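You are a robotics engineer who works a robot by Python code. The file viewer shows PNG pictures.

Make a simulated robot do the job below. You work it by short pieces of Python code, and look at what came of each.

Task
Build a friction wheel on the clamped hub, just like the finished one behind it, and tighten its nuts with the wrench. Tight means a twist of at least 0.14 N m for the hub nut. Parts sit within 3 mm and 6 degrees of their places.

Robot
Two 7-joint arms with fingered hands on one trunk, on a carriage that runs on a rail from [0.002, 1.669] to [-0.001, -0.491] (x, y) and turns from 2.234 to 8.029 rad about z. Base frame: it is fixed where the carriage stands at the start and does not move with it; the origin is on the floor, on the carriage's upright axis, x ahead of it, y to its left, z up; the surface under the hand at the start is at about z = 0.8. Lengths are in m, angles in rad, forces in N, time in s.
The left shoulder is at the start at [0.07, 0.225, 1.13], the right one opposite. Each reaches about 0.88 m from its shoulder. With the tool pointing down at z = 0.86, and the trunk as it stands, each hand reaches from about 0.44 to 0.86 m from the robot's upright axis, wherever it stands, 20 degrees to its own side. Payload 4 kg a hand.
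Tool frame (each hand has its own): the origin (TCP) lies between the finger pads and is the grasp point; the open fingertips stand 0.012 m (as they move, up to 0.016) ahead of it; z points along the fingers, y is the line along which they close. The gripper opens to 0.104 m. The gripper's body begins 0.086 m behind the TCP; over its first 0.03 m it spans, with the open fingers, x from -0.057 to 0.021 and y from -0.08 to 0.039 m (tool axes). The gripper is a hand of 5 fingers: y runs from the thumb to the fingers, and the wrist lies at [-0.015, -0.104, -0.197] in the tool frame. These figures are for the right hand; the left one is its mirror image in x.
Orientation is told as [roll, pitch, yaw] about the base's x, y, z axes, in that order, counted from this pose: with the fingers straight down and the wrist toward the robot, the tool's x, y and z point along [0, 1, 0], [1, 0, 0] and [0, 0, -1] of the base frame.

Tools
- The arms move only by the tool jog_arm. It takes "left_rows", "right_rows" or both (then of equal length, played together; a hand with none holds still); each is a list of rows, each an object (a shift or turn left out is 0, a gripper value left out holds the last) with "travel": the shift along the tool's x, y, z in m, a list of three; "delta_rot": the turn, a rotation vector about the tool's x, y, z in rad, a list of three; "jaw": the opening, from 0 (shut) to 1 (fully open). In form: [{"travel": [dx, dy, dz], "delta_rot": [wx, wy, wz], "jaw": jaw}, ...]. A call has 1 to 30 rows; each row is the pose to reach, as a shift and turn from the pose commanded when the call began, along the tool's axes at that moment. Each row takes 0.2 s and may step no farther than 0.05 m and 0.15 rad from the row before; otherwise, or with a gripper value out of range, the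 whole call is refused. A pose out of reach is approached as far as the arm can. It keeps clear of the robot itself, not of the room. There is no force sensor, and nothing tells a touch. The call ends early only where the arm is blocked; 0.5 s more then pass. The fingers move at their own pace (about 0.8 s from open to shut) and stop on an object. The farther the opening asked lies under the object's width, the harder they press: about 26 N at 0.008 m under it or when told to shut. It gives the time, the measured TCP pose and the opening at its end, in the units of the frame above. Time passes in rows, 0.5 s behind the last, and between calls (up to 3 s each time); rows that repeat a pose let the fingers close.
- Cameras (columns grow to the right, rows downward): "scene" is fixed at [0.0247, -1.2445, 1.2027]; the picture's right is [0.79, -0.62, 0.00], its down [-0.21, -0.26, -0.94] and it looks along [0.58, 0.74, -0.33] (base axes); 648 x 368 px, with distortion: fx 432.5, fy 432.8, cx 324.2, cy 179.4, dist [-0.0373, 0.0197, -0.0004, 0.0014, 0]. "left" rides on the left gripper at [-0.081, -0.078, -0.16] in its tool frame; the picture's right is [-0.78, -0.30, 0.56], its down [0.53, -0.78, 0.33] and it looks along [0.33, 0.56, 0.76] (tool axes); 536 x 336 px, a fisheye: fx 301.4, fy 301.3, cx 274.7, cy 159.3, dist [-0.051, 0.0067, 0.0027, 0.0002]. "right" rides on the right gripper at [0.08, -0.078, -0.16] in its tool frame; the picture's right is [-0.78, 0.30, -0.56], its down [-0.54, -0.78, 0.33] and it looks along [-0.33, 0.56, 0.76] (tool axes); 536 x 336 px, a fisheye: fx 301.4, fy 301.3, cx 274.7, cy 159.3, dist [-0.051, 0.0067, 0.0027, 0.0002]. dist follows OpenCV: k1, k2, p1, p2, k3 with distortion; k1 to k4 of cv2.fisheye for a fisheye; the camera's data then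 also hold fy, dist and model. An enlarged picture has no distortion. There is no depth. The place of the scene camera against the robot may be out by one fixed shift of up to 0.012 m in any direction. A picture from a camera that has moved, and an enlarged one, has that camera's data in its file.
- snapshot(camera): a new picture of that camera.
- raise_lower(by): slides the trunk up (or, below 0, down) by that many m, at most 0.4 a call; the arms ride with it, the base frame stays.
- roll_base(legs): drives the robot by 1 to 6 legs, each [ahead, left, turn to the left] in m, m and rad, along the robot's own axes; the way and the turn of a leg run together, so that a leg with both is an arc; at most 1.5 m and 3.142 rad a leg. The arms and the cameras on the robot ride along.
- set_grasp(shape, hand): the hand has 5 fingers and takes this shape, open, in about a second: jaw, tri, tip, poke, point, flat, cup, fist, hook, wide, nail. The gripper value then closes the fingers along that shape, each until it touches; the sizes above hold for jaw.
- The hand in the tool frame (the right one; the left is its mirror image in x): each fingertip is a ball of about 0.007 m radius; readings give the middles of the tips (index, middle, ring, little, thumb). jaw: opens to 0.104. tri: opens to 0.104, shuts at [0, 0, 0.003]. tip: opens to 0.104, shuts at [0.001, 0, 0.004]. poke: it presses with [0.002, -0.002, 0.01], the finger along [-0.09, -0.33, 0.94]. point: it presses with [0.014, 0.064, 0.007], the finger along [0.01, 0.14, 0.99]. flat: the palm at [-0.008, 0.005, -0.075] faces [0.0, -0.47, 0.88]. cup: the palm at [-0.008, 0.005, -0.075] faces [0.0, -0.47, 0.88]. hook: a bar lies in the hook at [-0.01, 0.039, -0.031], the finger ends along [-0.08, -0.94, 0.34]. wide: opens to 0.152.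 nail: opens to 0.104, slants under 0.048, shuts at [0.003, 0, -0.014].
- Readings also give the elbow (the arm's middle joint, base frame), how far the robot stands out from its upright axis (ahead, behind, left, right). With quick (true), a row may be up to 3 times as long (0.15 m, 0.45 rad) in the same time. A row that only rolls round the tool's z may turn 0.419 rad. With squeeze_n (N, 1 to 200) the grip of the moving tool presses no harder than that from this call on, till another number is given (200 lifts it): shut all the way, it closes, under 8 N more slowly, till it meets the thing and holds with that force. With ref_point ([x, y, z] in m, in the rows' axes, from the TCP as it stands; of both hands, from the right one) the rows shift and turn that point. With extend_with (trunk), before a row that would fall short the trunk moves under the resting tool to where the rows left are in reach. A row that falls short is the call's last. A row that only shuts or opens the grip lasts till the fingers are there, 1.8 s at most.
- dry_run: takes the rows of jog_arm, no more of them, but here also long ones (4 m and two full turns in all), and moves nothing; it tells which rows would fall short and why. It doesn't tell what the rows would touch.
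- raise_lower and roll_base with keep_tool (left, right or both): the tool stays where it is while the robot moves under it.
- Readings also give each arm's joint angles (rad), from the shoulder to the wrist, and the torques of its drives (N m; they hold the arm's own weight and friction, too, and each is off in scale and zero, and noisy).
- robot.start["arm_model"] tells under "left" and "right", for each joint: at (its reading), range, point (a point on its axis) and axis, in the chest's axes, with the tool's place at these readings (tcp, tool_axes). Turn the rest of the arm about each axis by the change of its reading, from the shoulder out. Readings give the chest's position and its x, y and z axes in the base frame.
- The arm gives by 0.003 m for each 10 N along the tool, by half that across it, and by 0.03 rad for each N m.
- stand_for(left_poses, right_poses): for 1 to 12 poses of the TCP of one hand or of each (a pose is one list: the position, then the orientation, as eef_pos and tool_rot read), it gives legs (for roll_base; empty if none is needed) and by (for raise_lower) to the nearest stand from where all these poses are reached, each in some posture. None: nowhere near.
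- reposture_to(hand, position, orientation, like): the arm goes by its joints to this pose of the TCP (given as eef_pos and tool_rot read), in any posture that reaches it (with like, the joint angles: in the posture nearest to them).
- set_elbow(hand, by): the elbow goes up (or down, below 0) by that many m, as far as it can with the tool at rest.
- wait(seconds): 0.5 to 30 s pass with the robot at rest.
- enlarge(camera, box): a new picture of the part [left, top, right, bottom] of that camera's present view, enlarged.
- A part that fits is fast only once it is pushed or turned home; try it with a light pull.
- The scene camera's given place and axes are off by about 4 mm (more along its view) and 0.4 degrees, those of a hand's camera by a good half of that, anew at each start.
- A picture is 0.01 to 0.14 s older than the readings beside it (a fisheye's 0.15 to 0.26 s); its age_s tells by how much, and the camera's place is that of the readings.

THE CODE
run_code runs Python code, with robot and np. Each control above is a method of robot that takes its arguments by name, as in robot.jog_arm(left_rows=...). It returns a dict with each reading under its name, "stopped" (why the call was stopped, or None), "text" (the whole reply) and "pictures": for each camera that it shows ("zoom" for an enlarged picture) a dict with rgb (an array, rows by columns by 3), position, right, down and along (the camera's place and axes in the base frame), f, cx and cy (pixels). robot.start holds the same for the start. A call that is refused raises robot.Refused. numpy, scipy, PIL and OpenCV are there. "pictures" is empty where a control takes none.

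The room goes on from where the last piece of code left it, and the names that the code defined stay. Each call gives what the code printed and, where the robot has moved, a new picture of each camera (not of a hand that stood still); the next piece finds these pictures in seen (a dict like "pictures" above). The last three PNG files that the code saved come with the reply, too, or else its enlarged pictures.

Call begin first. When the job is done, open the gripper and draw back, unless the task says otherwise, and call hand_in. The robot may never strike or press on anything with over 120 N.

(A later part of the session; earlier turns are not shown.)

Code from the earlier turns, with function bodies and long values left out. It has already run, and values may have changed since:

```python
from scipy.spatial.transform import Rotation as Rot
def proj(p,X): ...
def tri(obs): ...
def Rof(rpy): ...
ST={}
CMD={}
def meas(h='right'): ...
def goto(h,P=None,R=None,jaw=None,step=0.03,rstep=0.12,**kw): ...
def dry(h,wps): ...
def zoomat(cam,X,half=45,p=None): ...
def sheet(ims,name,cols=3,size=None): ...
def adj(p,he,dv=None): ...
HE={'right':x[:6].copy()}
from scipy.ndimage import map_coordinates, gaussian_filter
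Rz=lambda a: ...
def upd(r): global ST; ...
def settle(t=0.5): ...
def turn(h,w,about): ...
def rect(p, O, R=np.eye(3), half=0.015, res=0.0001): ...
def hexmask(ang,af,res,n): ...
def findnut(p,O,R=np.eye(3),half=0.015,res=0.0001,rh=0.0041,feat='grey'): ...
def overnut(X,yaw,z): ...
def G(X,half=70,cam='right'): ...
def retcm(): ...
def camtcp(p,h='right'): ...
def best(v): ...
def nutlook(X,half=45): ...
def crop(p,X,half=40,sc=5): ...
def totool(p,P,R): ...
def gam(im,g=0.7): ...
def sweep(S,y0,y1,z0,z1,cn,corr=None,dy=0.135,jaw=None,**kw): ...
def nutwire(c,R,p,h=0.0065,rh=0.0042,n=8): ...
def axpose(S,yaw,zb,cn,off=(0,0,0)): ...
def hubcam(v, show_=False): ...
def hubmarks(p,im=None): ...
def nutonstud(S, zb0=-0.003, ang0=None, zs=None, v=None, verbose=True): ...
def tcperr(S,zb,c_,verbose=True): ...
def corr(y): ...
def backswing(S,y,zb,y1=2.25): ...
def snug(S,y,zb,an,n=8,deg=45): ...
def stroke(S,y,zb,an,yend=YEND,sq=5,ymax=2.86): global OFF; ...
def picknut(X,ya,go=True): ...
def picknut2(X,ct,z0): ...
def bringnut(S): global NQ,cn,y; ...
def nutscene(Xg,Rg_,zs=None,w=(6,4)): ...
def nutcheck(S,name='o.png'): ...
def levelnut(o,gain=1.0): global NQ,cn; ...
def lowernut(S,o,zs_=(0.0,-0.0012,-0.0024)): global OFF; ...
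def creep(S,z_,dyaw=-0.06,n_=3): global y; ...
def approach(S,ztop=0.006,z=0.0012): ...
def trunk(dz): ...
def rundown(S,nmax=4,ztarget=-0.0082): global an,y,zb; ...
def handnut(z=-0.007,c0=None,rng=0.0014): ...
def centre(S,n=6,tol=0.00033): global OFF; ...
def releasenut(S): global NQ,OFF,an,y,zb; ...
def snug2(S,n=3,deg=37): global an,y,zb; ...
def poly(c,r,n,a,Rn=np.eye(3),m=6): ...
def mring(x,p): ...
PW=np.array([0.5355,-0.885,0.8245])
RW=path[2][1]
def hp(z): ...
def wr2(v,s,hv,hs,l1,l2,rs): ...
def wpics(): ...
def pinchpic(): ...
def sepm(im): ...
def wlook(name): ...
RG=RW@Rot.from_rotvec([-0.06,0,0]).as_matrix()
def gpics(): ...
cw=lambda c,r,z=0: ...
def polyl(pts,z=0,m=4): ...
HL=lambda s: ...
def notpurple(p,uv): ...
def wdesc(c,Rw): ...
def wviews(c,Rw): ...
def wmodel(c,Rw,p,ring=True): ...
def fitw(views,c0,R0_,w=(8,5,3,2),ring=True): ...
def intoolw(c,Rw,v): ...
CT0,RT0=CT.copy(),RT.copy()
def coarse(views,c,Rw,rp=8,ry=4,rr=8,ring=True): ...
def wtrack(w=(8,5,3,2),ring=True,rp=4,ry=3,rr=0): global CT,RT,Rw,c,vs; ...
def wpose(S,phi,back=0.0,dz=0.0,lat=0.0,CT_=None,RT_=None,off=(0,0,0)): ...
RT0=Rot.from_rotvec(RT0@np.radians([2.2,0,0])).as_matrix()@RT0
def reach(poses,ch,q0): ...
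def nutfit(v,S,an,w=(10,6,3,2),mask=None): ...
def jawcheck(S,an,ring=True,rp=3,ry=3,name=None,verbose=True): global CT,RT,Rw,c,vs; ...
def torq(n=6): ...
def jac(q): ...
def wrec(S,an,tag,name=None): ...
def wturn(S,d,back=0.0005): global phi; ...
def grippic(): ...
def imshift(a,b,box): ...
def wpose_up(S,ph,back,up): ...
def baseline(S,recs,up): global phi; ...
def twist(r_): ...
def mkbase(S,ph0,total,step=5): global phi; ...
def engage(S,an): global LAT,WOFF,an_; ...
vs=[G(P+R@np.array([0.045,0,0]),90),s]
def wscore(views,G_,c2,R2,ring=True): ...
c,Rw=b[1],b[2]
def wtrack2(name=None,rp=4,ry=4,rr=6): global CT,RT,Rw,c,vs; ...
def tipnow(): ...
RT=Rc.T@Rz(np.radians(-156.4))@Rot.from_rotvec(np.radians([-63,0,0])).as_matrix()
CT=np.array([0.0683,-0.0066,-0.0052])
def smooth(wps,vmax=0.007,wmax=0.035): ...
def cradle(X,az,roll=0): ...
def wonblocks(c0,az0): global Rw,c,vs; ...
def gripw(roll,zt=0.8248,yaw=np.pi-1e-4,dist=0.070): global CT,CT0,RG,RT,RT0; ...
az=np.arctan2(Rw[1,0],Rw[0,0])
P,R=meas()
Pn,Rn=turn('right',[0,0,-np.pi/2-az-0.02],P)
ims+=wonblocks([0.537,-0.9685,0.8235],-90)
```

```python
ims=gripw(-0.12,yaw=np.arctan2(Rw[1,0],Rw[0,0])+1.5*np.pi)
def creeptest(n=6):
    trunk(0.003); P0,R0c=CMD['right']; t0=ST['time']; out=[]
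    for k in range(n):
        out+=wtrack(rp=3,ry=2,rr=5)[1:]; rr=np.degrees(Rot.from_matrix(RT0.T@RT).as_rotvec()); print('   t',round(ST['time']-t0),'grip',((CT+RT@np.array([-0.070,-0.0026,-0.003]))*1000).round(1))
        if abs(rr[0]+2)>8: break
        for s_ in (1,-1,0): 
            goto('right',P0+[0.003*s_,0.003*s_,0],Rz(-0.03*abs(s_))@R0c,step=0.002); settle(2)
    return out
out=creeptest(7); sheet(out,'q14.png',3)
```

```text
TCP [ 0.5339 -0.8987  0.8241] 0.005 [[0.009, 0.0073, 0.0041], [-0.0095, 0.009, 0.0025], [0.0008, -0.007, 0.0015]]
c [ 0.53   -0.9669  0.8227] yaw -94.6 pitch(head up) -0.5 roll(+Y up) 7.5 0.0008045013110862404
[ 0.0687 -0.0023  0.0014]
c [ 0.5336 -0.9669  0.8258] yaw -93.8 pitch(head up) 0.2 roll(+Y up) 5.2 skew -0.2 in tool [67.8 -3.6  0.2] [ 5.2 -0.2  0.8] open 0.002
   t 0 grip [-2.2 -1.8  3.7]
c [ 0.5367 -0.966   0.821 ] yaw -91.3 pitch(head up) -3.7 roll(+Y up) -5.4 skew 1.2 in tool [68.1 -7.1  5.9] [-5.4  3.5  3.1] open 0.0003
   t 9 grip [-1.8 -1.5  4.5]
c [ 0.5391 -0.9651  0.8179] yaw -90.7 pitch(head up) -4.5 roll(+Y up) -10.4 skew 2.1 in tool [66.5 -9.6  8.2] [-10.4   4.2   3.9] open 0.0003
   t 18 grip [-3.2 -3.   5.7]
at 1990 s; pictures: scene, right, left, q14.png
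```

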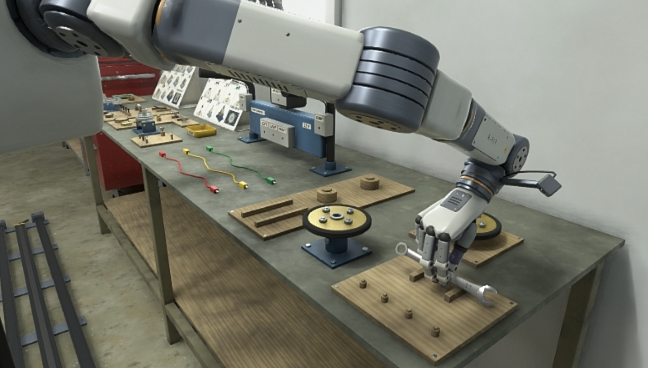

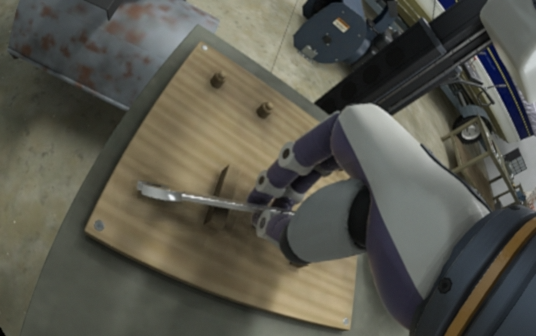

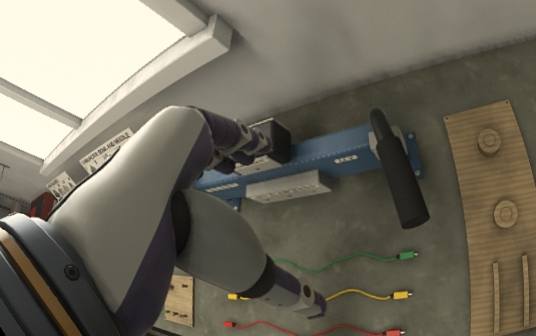

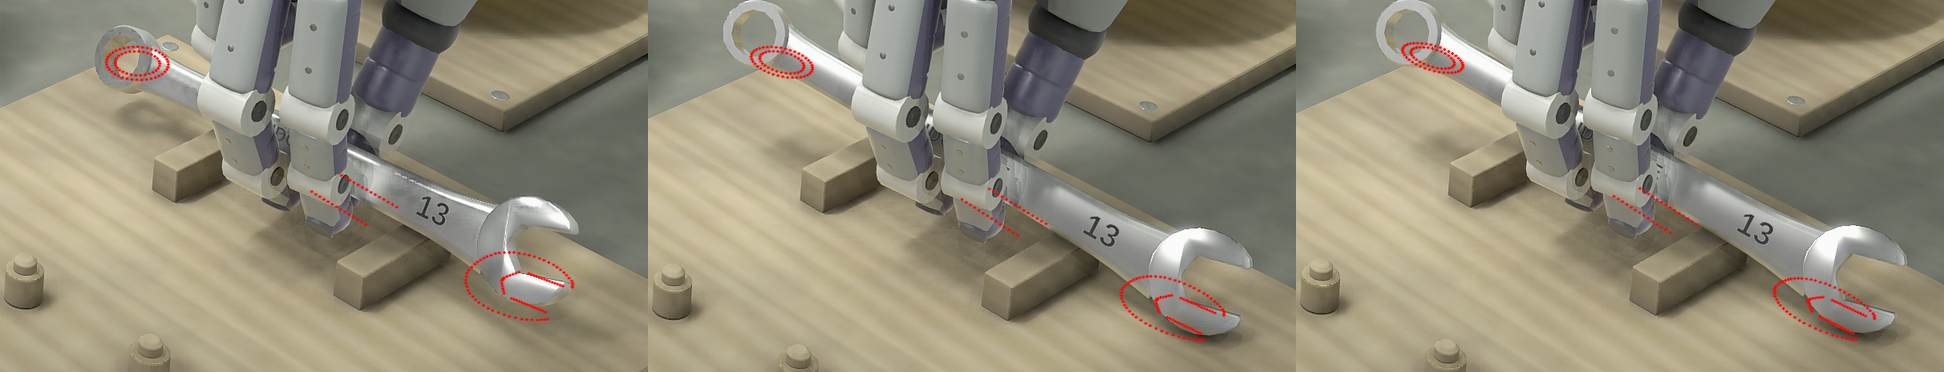

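```python
def wsearch(c0s,yaws,pitches,rolls,name):
    global c,Rw,CT,RT,vs
    P,R=meas(); vs=[G(P+R@np.array([0.045,0,0]),90),adj(zoomat('scene',P+R@np.array([0.005,0,-0.005]),62),HE['scene'])]
    G_=[np.gradient(gaussian_filter(p['rgb'].astype(float),(2,2,0)),axis=(0,1)) for p in vs]; bst=[]
    for c0 in c0s:
      for ro in rolls:
        for pi_ in pitches:
          for yw in yaws:
            R0w=Rz(np.radians(yw))@Rot.from_rotvec(np.radians([0,-pi_,0])).as_matrix()@Rot.from_rotvec(np.radians([ro,0,0])).as_matrix()
            c1,R1,ims,d=fitw(vs,np.array(c0),R0w,w=(14,8,5,3)); bst.append((wscore(vs,G_,c1,R1),c1,R1,ims))
    b=max(bst,key=lambda t:t[0]); c,Rw=b[1],b[2]; CT,RT=intoolw(c,Rw,vs[0]); print(round(b[0],2),wdesc(c,Rw),'roll by atan %.1f'%np.degrees(np.arctan2(Rw[2,1],Rw[2,2])),'CoM in tool',((CT+RT@np.array([-0.0693,-0.0026,-0.003]))*1000).round(1)); sheet(b[3],name,2)
P,R=meas(); vv=G(P+R@np.array([0.045,0,0]),90); ss=adj(zoomat('scene',P+R@np.array([0.005,0,-0.005]),62),HE['scene'])
Xa=np.array([tri([(vv,proj(vv,[0.54,-0.966,0.823])[0]),(ss,proj(ss,[0.54,-0.966,0.823])[0])])[0]])
wsearch([[0.536,-0.966,0.824],[0.54,-0.966,0.824]],[-92,-86],[-7,-3],[65,80],'q15.png')
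```

```text
3.4 c [ 0.5343 -0.9607  0.8243] yaw -89.1 pitch(head up) -7.0 roll(+Y up) 68.4 roll by atan 69.5 CoM in tool [-6.7  0.1 -2.3]
at 1990 s; pictures: q15.png
```

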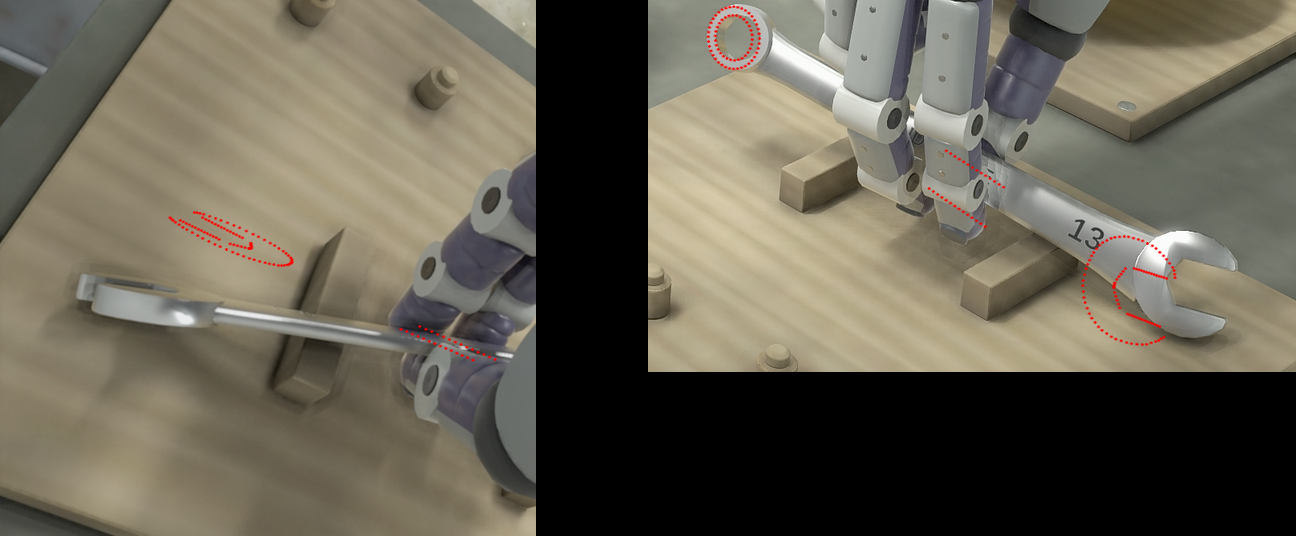

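```python
Xh,e=tri([(vs[0],(140,300)),(vs[1],(537,283))]); print(Xh,e); P,R=meas()
Pn,Rn=turn('right',[0,0,np.radians(-11)],P); goto('right',Pn+[-0.003,0,0],Rn,rstep=0.03); trunk(-0.004); settle(); ims=[gam(adj(zoomat('scene',PW,75),HE['scene'])['rgb'])]
for j in (0.05,0.09,0.13,0.18,0.3):
    goto('right',jaw=j); settle(); ims.append(gam(adj(zoomat('scene',PW,75),HE['scene'])['rgb']))
sheet(ims,'q16.png',3)
```

```text
[ 0.5539 -0.9665  0.8209] [0.0024, 0.0024]
at 2000 s; pictures: scene, right, left, q16.png
```

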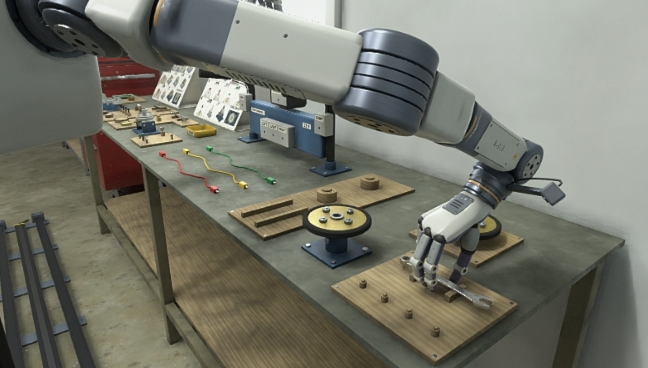

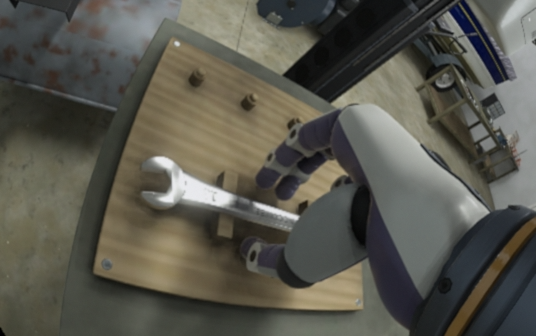

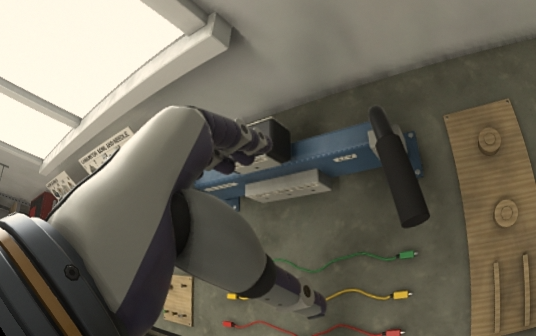

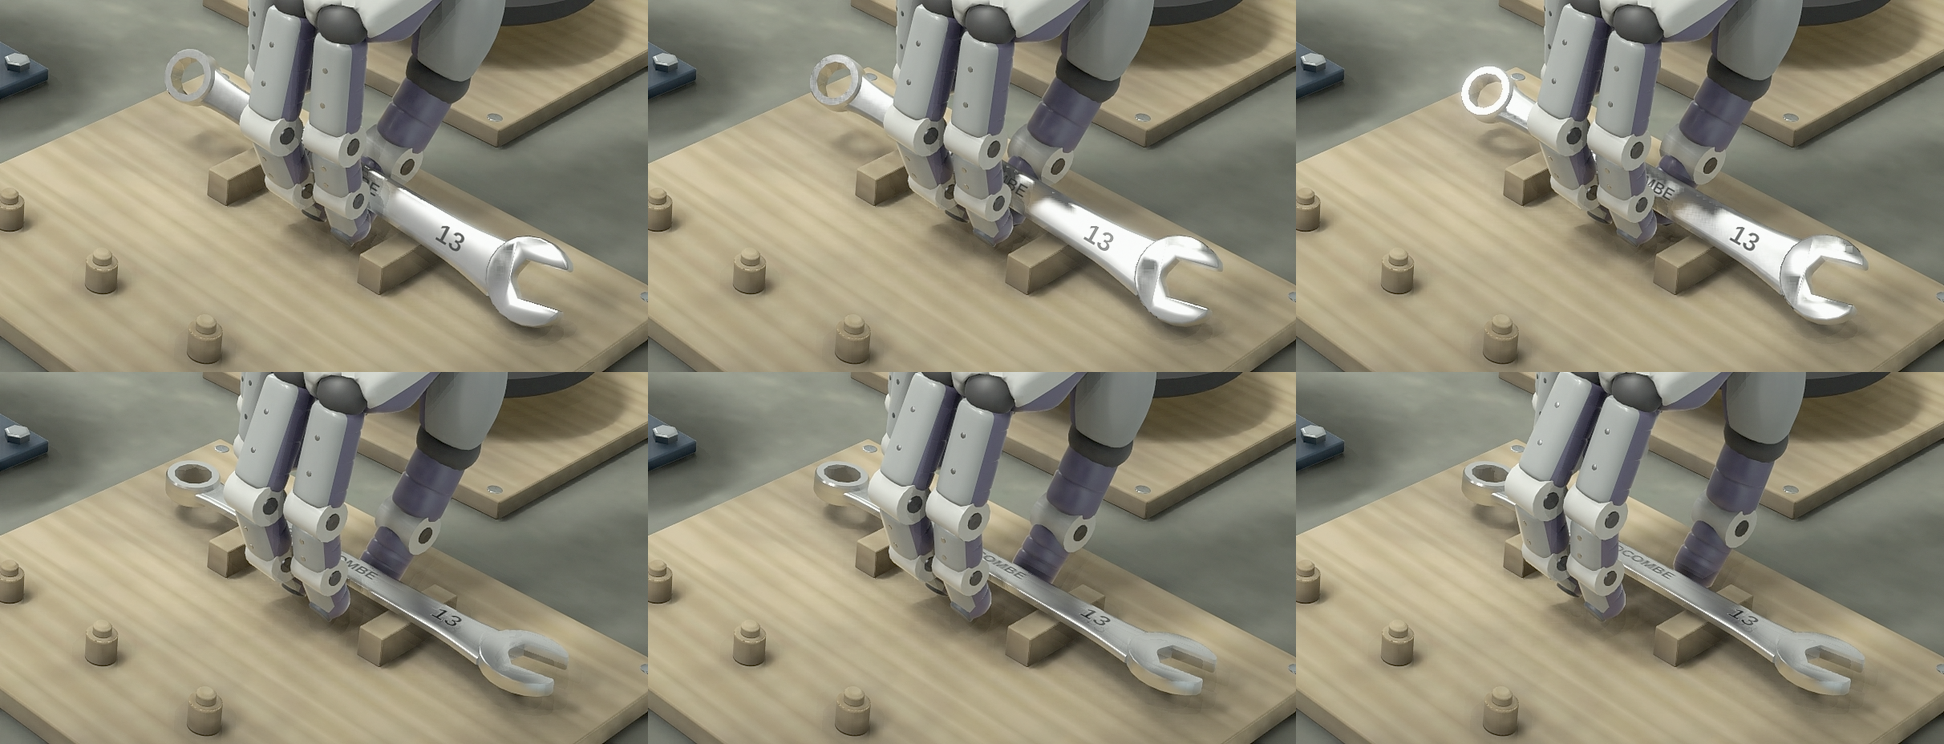

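```python
goto('right',CMD['right'][0]+[0,0,0.012],step=0.004); goto('right',CMD['right'][0]+[0,0,0.025],step=0.012)
goto('right',np.array([0.535,-0.897,0.862]),RW,rstep=0.08); upd(robot.set_grasp(shape='nail',hand='right')); goto('right',jaw=0.25); settle()
ims=wonblocks([0.5375,-0.968,0.8235],-91)
def gripn(roll,zt=0.8122,dist=0.0693,sq=5):
    global CT,RT,CT0,RT0,RG
    az=np.arctan2(Rw[1,0],Rw[0,0]); yaw=min(az+1.5*np.pi,np.pi-1e-4)
    Xg=c+Rw@np.array([-dist,-0.0026,0]); RG=Rof([0,0,yaw])@Rot.from_rotvec([roll,0,0]).as_matrix(); Pg=np.array([Xg[0],Xg[1],zt])-(RG@np.array([0.003,-0.0008,-0.008]))*[1,1,0]
    t=dry('right',[(Pg+[0,0,0.02],RG),(Pg,RG)]).split('\n')[0]; assert t.startswith('every'),t
    goto('right',Pg+[0,0,0.02],RG,step=0.012,jaw=0.25); goto('right',Pg+[0,0,0.003],RG,step=0.006); settle(); P,R=best(G(Pg,70))
    goto('right',CMD['right'][0]+Pg-P,step=0.003,jaw=0.2); settle(); P,R=best(G(Pg,70))
    if abs(Pg[2]-P[2])>0.0004: trunk(Pg[2]-P[2]); settle()
    goto('right',jaw=0.0,squeeze_n=sq); settle(); P,R=best(G(Pg,70)); print('TCP',P,ST['right_opening'],np.array(ST['right_fingertips'])[[0,4]].tolist())
    ims=wonblocks(c,np.degrees(az))
    CT,RT=intoolw(c,Rz(np.arctan2(Rw[1,0],Rw[0,0])),vs[0]); CT0,RT0=CT.copy(),RT.copy(); print(CT0); return ims+[gam(pinchpic())]
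ims=gripn(-0.06)
trunk(0.003); settle(); ims+=wtrack(rp=3,ry=2,rr=8)+[gam(pinchpic())]; sheet(ims,'q17.png',3)
```

```text
c [ 0.5352 -0.9727  0.8239] yaw -91.3 pitch(head up) 0.1 roll(+Y up) -2.2 -0.0013360670607459701
TCP [ 0.5313 -0.9003  0.8121] 0.0088 [[0.0032, 0.01, -0.0134], [0.0026, -0.013, -0.0152]]
c [ 0.5365 -0.975   0.8238] yaw -90.5 pitch(head up) 0.2 roll(+Y up) -0.8 -0.0033620636767509042
[ 0.0745 -0.0063 -0.0116]
c [ 0.5394 -0.9734  0.8257] yaw -90.0 pitch(head up) -1.4 roll(+Y up) -11.6 skew 0.4 in tool [74.  -8.7 -9.9] [-11.7   1.3   0.6] open 0.0076
at 2015 s; pictures: scene, right, q17.png
```

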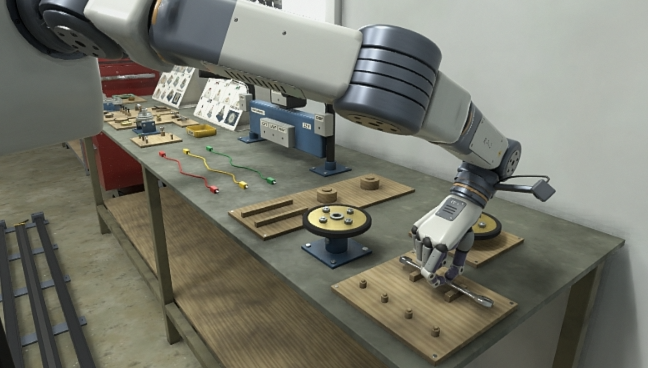

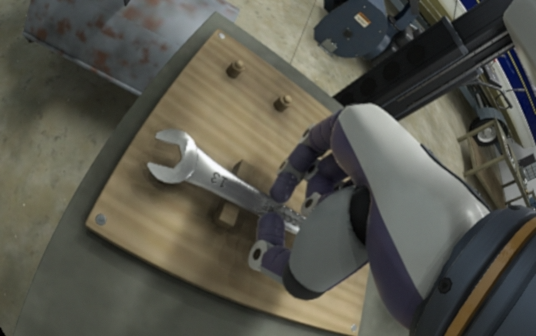

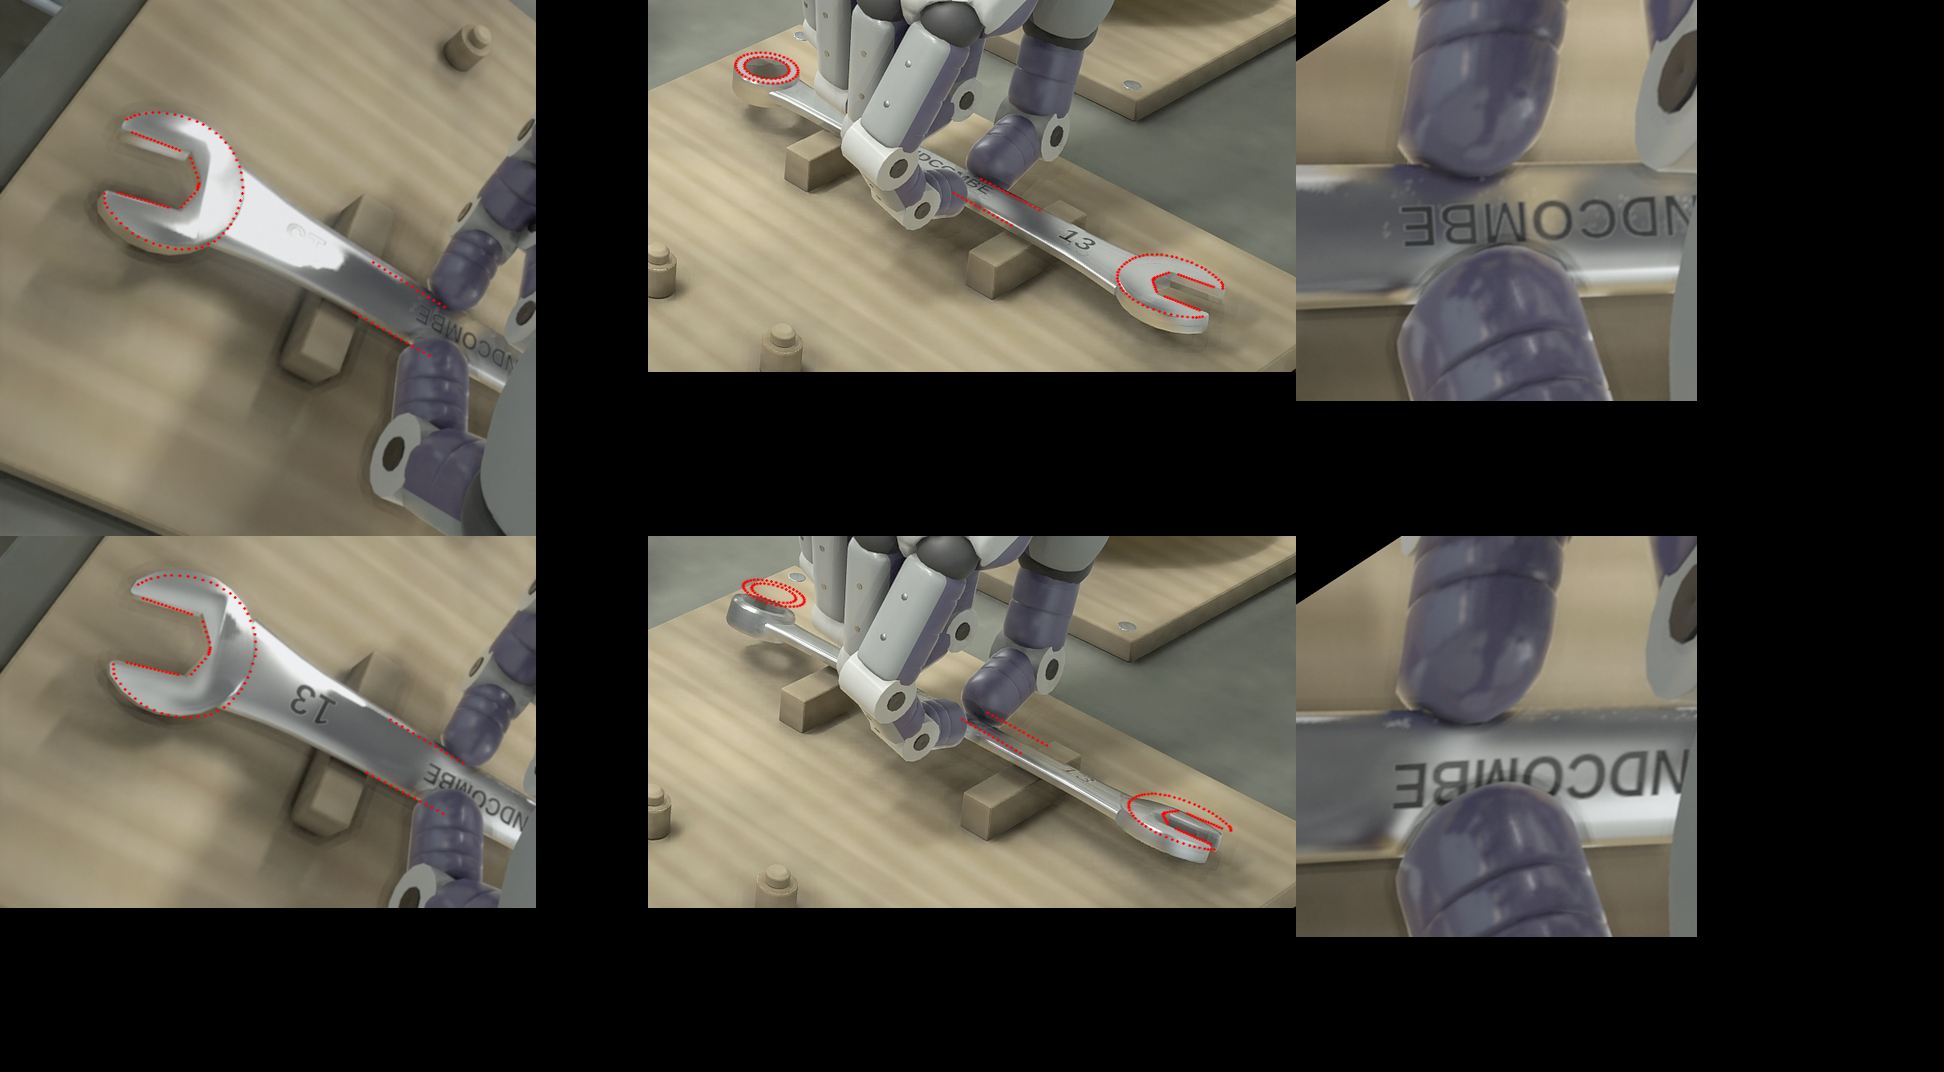

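```python
trunk(0.004); settle(); ims=[]
for k in range(3):
    wsearch([c+[-0.003,0,0.002*(k==0)]],[-90],[0,-3],[-18,-28,-38],'q18.png'); ims+=[gam(vs[1]['rgb']),gam(pinchpic())[:372]]; print(ST['right_opening'])
    settle(6)
sheet(ims,'q19.png',2)
```

```text
5.59 c [ 0.5373 -0.9743  0.8229] yaw -90.0 pitch(head up) -0.9 roll(+Y up) -36.5 roll by atan -36.5 CoM in tool [ 5.4 -2.5 -5.8]
0.0073
5.23 c [ 0.5364 -0.9735  0.8201] yaw -89.7 pitch(head up) -2.6 roll(+Y up) -24.8 roll by atan -24.8 CoM in tool [ 4.7 -1.5 -4.2]
0.0063
5.33 c [ 0.5367 -0.9743  0.8211] yaw -90.1 pitch(head up) -2.2 roll(+Y up) -28.3 roll by atan -28.3 CoM in tool [ 5.4 -2.3 -5.1]
0.0064
at 2034 s; pictures: scene, right, left, q18.png, q19.png
```

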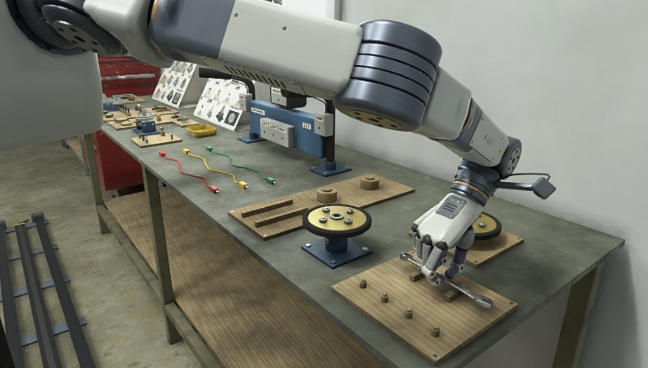

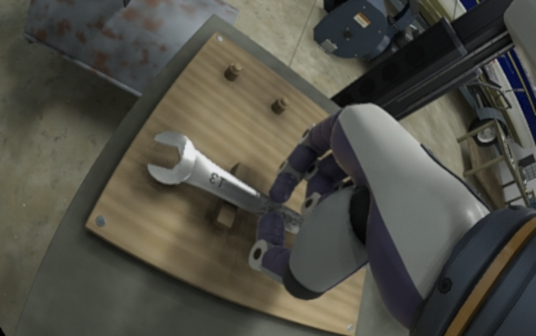

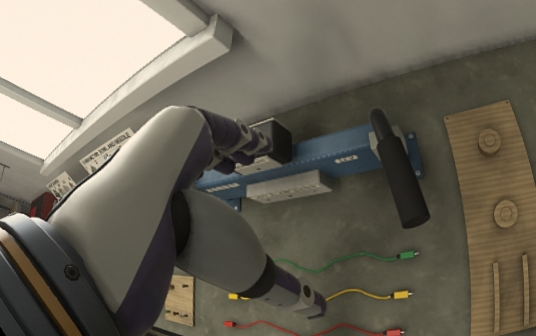

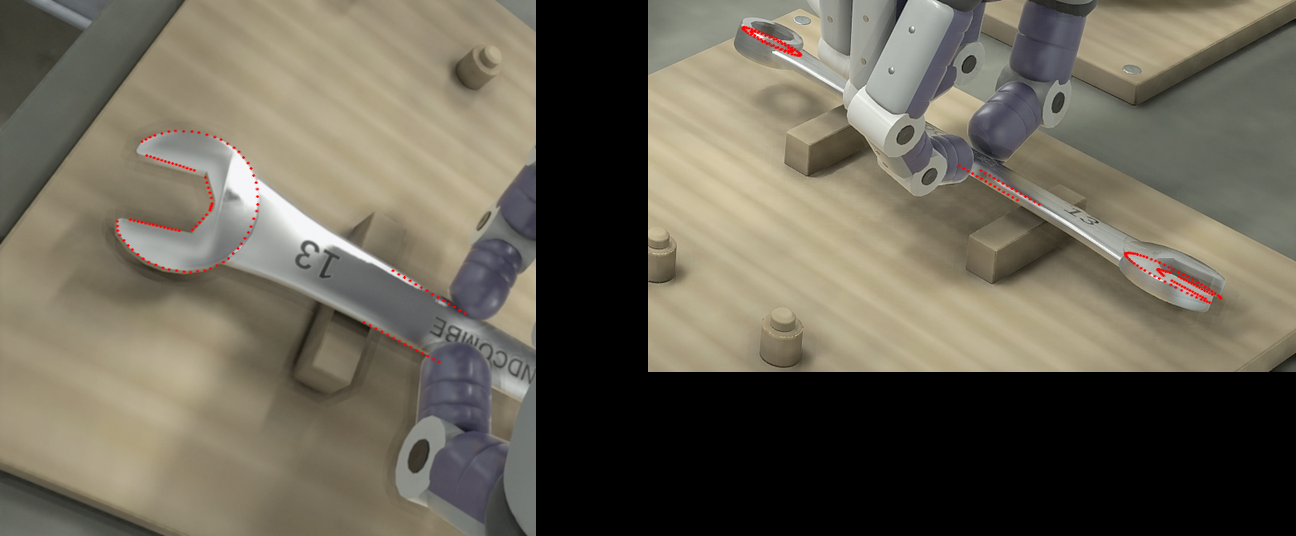

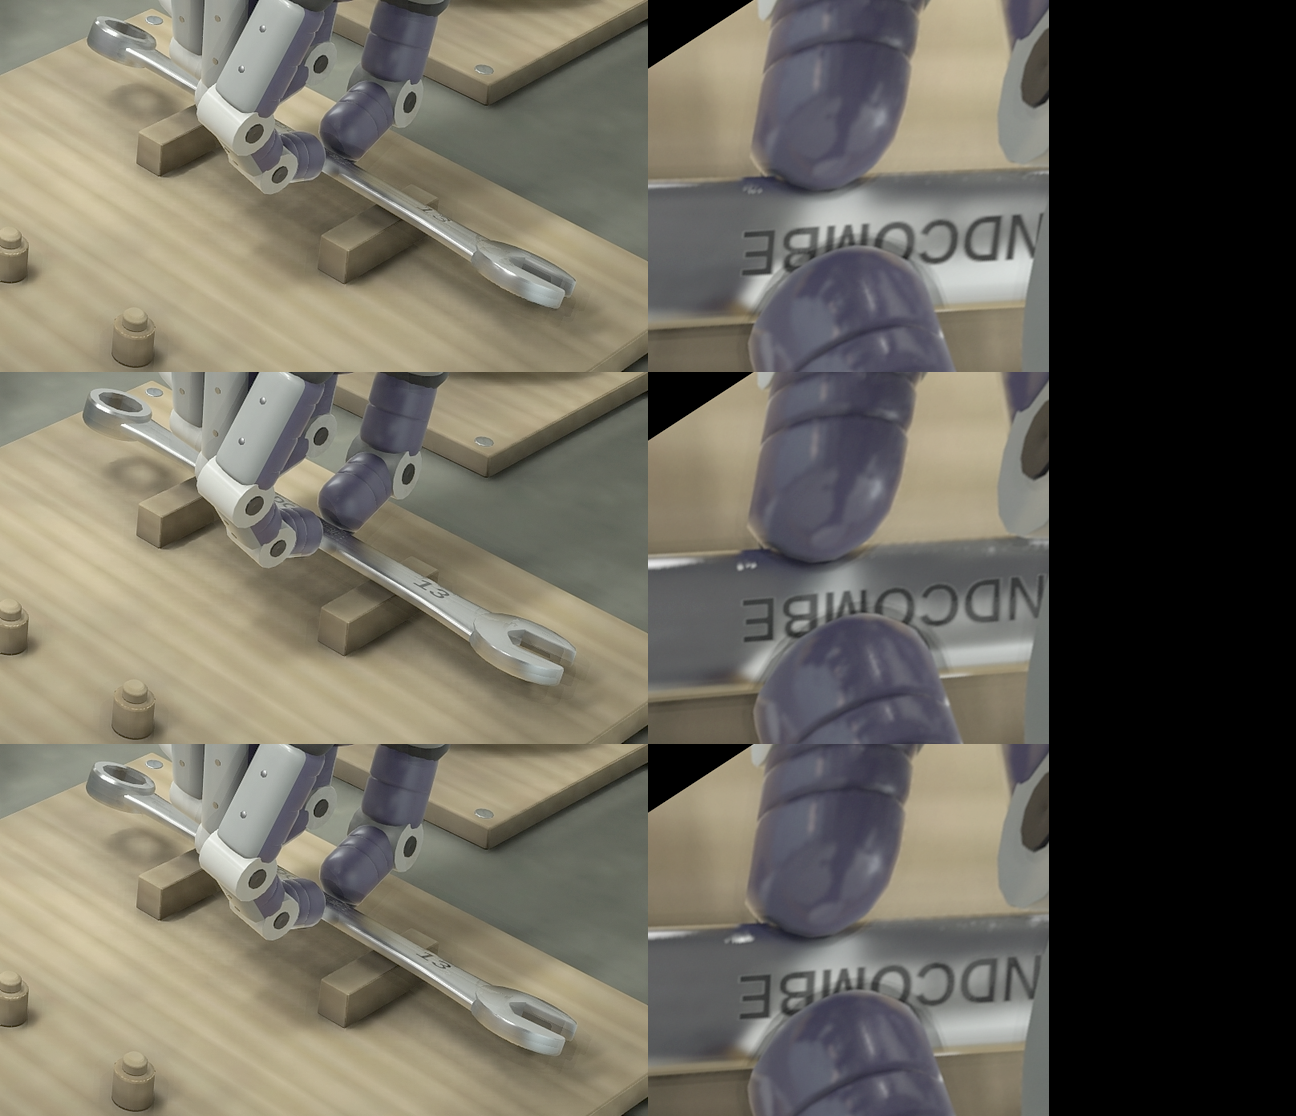

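```python
trunk(0.003); settle(); ims=[]; P0,R0c=CMD['right']
for k in range(6):
    wsearch([[0.5385,-0.9743,0.8275],[0.5395,-0.9743,0.8305]],[-89],[-1],[-6,-14],'q18.png'); ims+=[gam(vs[1]['rgb'])]; print('   ',ST['time'],ST['right_opening'])
    for s_ in (1,-1,0): goto('right',P0+[0.003*s_,0.003*s_,0],Rz(-0.03*abs(s_))@R0c,step=0.002); settle(2)
sheet(ims,'q19.png',3)
```

```text
5.26 c [ 0.5381 -0.9738  0.8285] yaw -89.6 pitch(head up) -0.9 roll(+Y up) -21.6 roll by atan -21.6 CoM in tool [ 5.2 -2.8 -5.9]
    2035.3 0.0064
5.27 c [ 0.5366 -0.9745  0.8269] yaw -90.1 pitch(head up) -1.2 roll(+Y up) -19.3 roll by atan -19.3 CoM in tool [ 5.7 -2.4 -4.5]
    2044.3 0.0062
4.85 c [ 0.5393 -0.9752  0.8275] yaw -88.4 pitch(head up) -2.0 roll(+Y up) -10.5 roll by atan -10.5 CoM in tool [ 5.2 -2.8 -5.1]
    2053.4 0.0058
4.94 c [ 0.5395 -0.9742  0.8261] yaw -88.4 pitch(head up) -1.7 roll(+Y up) -12.4 roll by atan -12.4 CoM in tool [ 5.2 -3.  -5.5]
    2062.5 0.0062
4.49 c [ 0.5406 -0.9739  0.8248] yaw -87.4 pitch(head up) -3.6 roll(+Y up) -10.2 roll by atan -10.3 CoM in tool [ 4.8 -3.1 -6.3]
    2071.7 0.0069
3.8 c [ 0.5399 -0.9732  0.8253] yaw -88.3 pitch(head up) -2.7 roll(+Y up) -10.6 roll by atan -10.6 CoM in tool [ 4.9 -3.3 -4.2]
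    2080.7 0.0058
at 2090 s; pictures: scene, right, left, q18.png, q19.png
```

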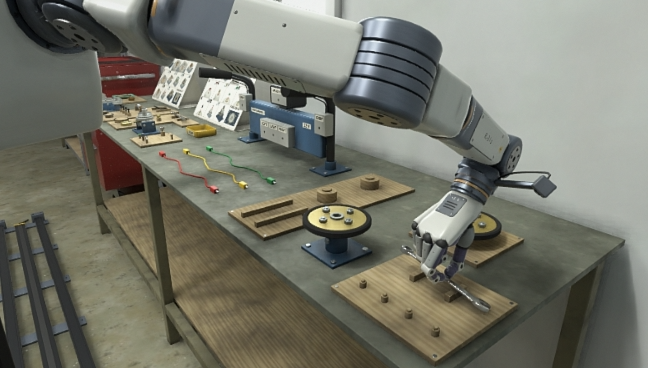

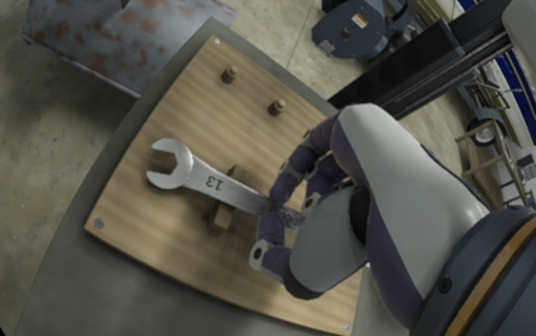

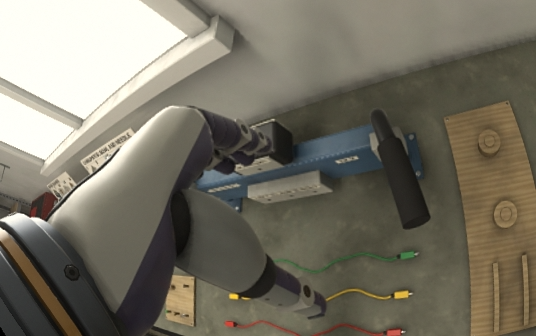

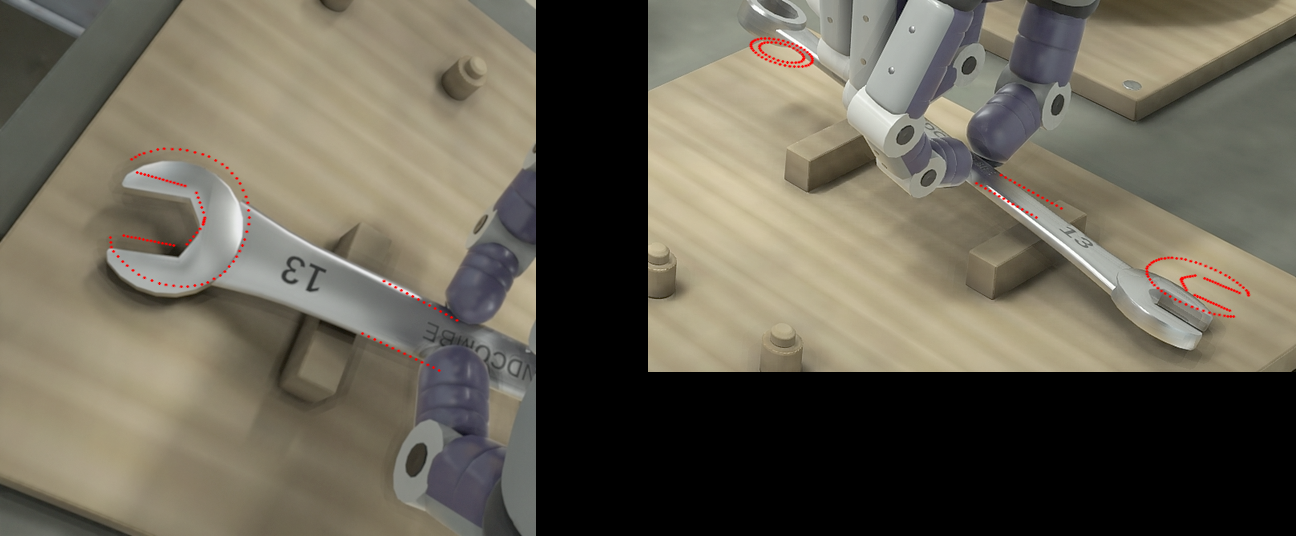

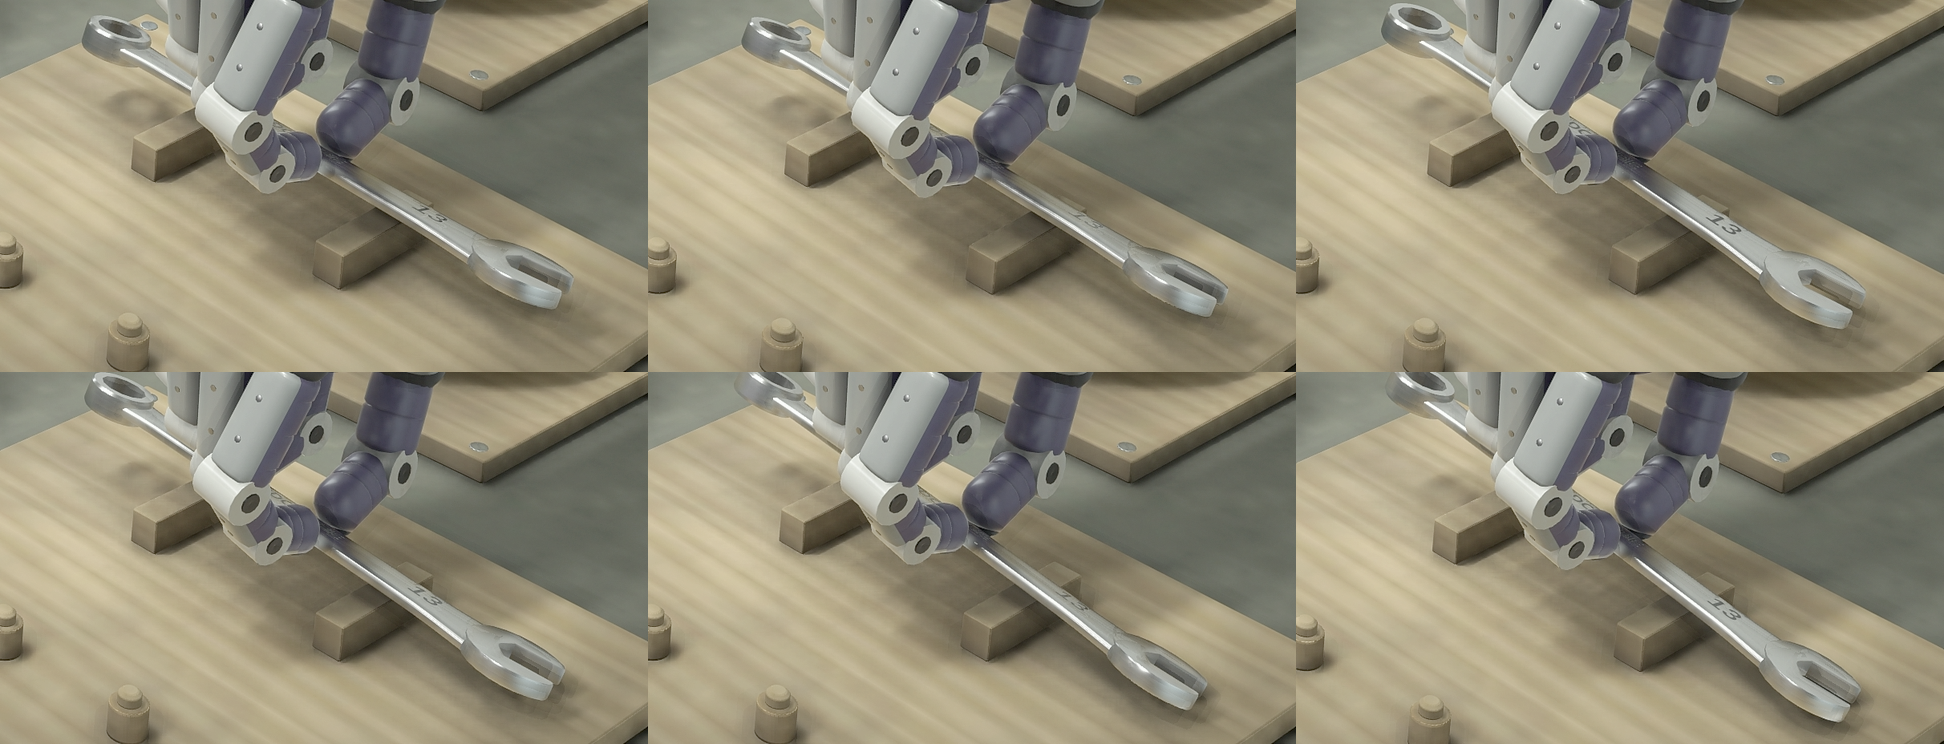

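```python
trunk(-0.005); settle(); trunk(-0.0035); settle(); goto('right',jaw=0.12); goto('right',jaw=0.24); settle()
goto('right',CMD['right'][0]+[0,0,0.012],step=0.004); goto('right',np.array([0.535,-0.897,0.862]),RW,step=0.012,rstep=0.08); upd(robot.set_grasp(shape='tri',hand='right')); goto('right',jaw=0.3); settle()
ims=wonblocks([0.538,-0.974,0.8235],-89); sheet(ims,'q20.png',2); print(ST['chest position'])
```

```text
c [ 0.5379 -0.9726  0.8234] yaw -88.5 pitch(head up) -0.0 roll(+Y up) -1.9 -0.001755550874259572
[-0.0007, -0.4847, 1.2198]
at 2101 s; pictures: scene, right, left, q20.png
```

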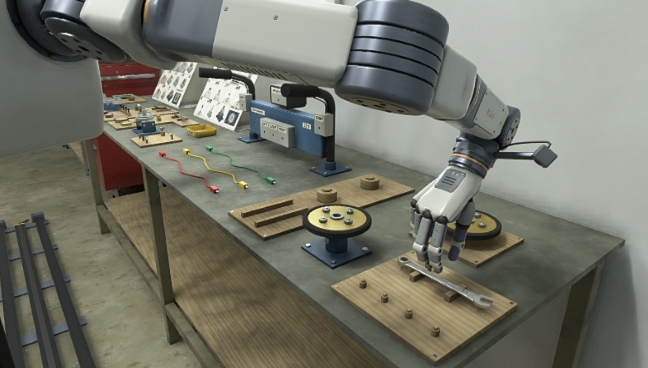

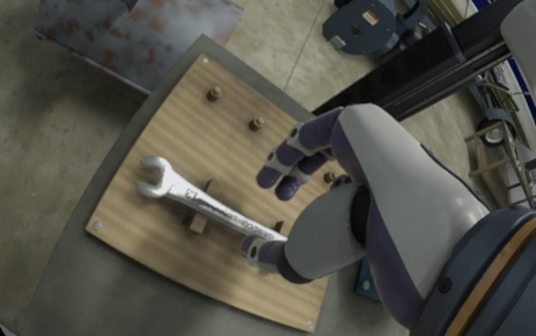

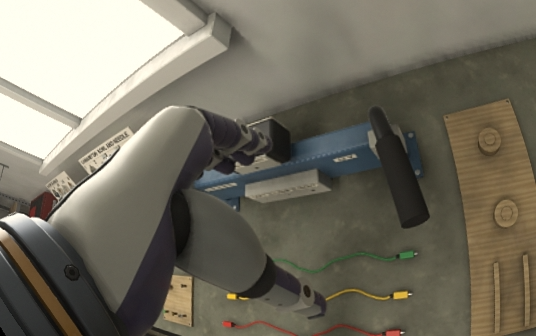

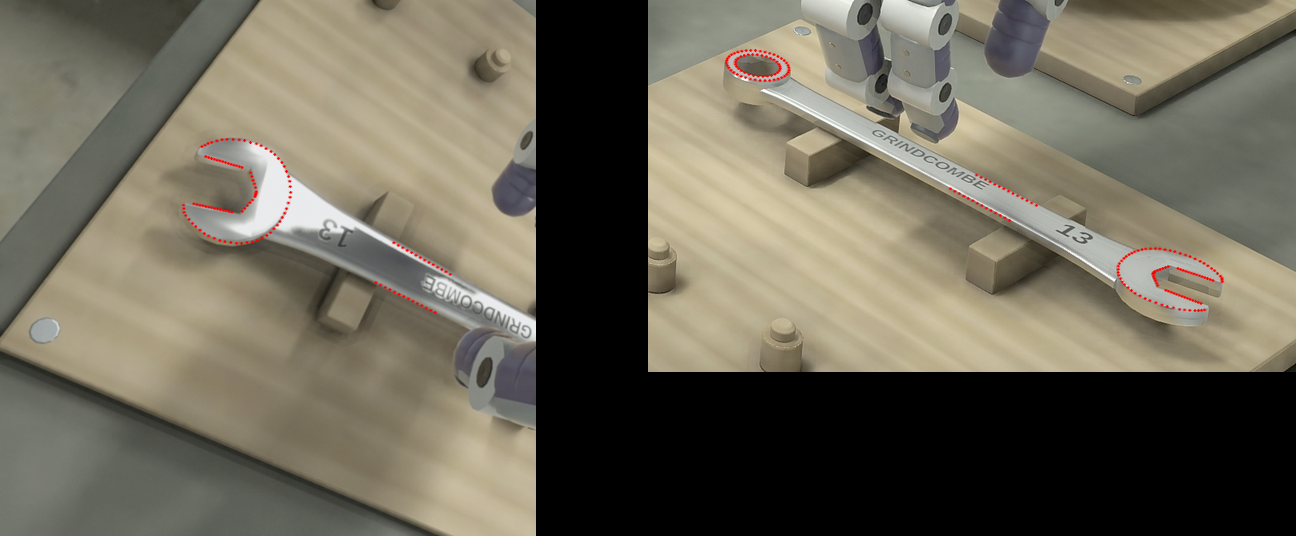

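```python
def gripw(roll=-0.062,gz=0.0050,dist=0.0705,sq=4):
    global CT,RT,CT0,RT0,RG
    az=np.arctan2(Rw[1,0],Rw[0,0]); yaw=min(az+1.5*np.pi,np.pi+0.02)
    Xg=c+Rw@np.array([-dist,-0.0026,0]); RG=Rof([0,0,yaw])@Rot.from_rotvec([roll,0,0]).as_matrix(); Pg=np.array([Xg[0],Xg[1],0.8203+gz])
    t=dry('right',[(Pg+[0,0,0.02],RG),(Pg,RG)]).split('\n')[0]; assert t.startswith('every'),t
    goto('right',Pg+[0,0,0.02],RG,step=0.012,jaw=0.3); goto('right',Pg+[0,0,0.003],RG,step=0.006); settle()
    def gest():
        wonblocks(c,np.degrees(az)); Pc,Rc=camtcp(vs[0]); g=Rc.T@(c+Rw@np.array([-dist,-0.0026,-0.003])-Pc); P,R=best(vs[0]); return g,(g[2]+P[2]-0.8203)/2
    g,z=gest(); goto('right',CMD['right'][0]+(RG@np.array([g[0],g[1]+0.0005,0]))*[1,1,0]+[0,0,gz-z+0.0008],step=0.003,jaw=0.21); settle()
    zs=[]; g,z=gest(); print('g',(g*1000).round(1),z); trunk(gz-z); settle(); g,z=gest(); print('g',(g*1000).round(1),z)
    if abs(gz-z)>0.0004: trunk((gz-z)*0.6); settle()
    goto('right',jaw=0.15); settle(); goto('right',jaw=0.0,squeeze_n=sq); settle(); P,R=best(G(Pg,70)); print('TCP',P,ST['right_opening'],np.array(ST['right_fingertips'])[[0,1,4]].tolist())
    ims=wonblocks(c,np.degrees(az))
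    CT,RT=intoolw(c,Rz(np.arctan2(Rw[1,0],Rw[0,0])),vs[0]); CT0,RT0=CT.copy(),RT.copy(); print(CT0); return [ims[0][80:452],ims[1]]
ims=gripw()
if ST['right_opening']>0.0075:
    trunk(0.003); settle(); ims+=wtrack(rp=3,ry=2,rr=5); settle(8); ims+=wtrack(rp=3,ry=2,rr=5)
sheet(ims,'q21.png',2)
```

```text
c [ 0.5372 -0.9729  0.8237] yaw -88.8 pitch(head up) 0.2 roll(+Y up) -2.2 -0.0020290390063134067
c [ 0.5374 -0.9742  0.8236] yaw -88.8 pitch(head up) 0.2 roll(+Y up) -2.1 -0.0032884448877693053
g [0.8 0.6 5.6] 0.005408268408323091
c [ 0.5372 -0.9736  0.8238] yaw -88.8 pitch(head up) 0.2 roll(+Y up) -2.1 -0.002655209494791637
g [0.6 0.5 4.7] 0.004584728664098148
TCP [ 0.5336 -0.9026  0.825 ] 0.008 [[0.0084, 0.011, 0.0037], [-0.008, 0.0109, 0.0032], [0.0005, -0.0141, 0.0033]]
c [ 0.5387 -0.9739  0.8239] yaw -89.9 pitch(head up) 0.2 roll(+Y up) -3.0 -0.0026795625708676833
[ 0.0716 -0.0037  0.0018]
c [ 0.5387 -0.9731  0.827 ] yaw -89.7 pitch(head up) 0.6 roll(+Y up) -4.1 skew -1.8 in tool [71.5 -4.1  1.4] [-4.2 -0.7  0.2] open 0.0079
c [ 0.5389 -0.973   0.8253] yaw -89.9 pitch(head up) -0.9 roll(+Y up) -5.7 skew -1.7 in tool [71.3 -4.5  3.1] [-5.7  0.8  0.1] open 0.008
at 2119 s; pictures: scene, right, q21.png
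```

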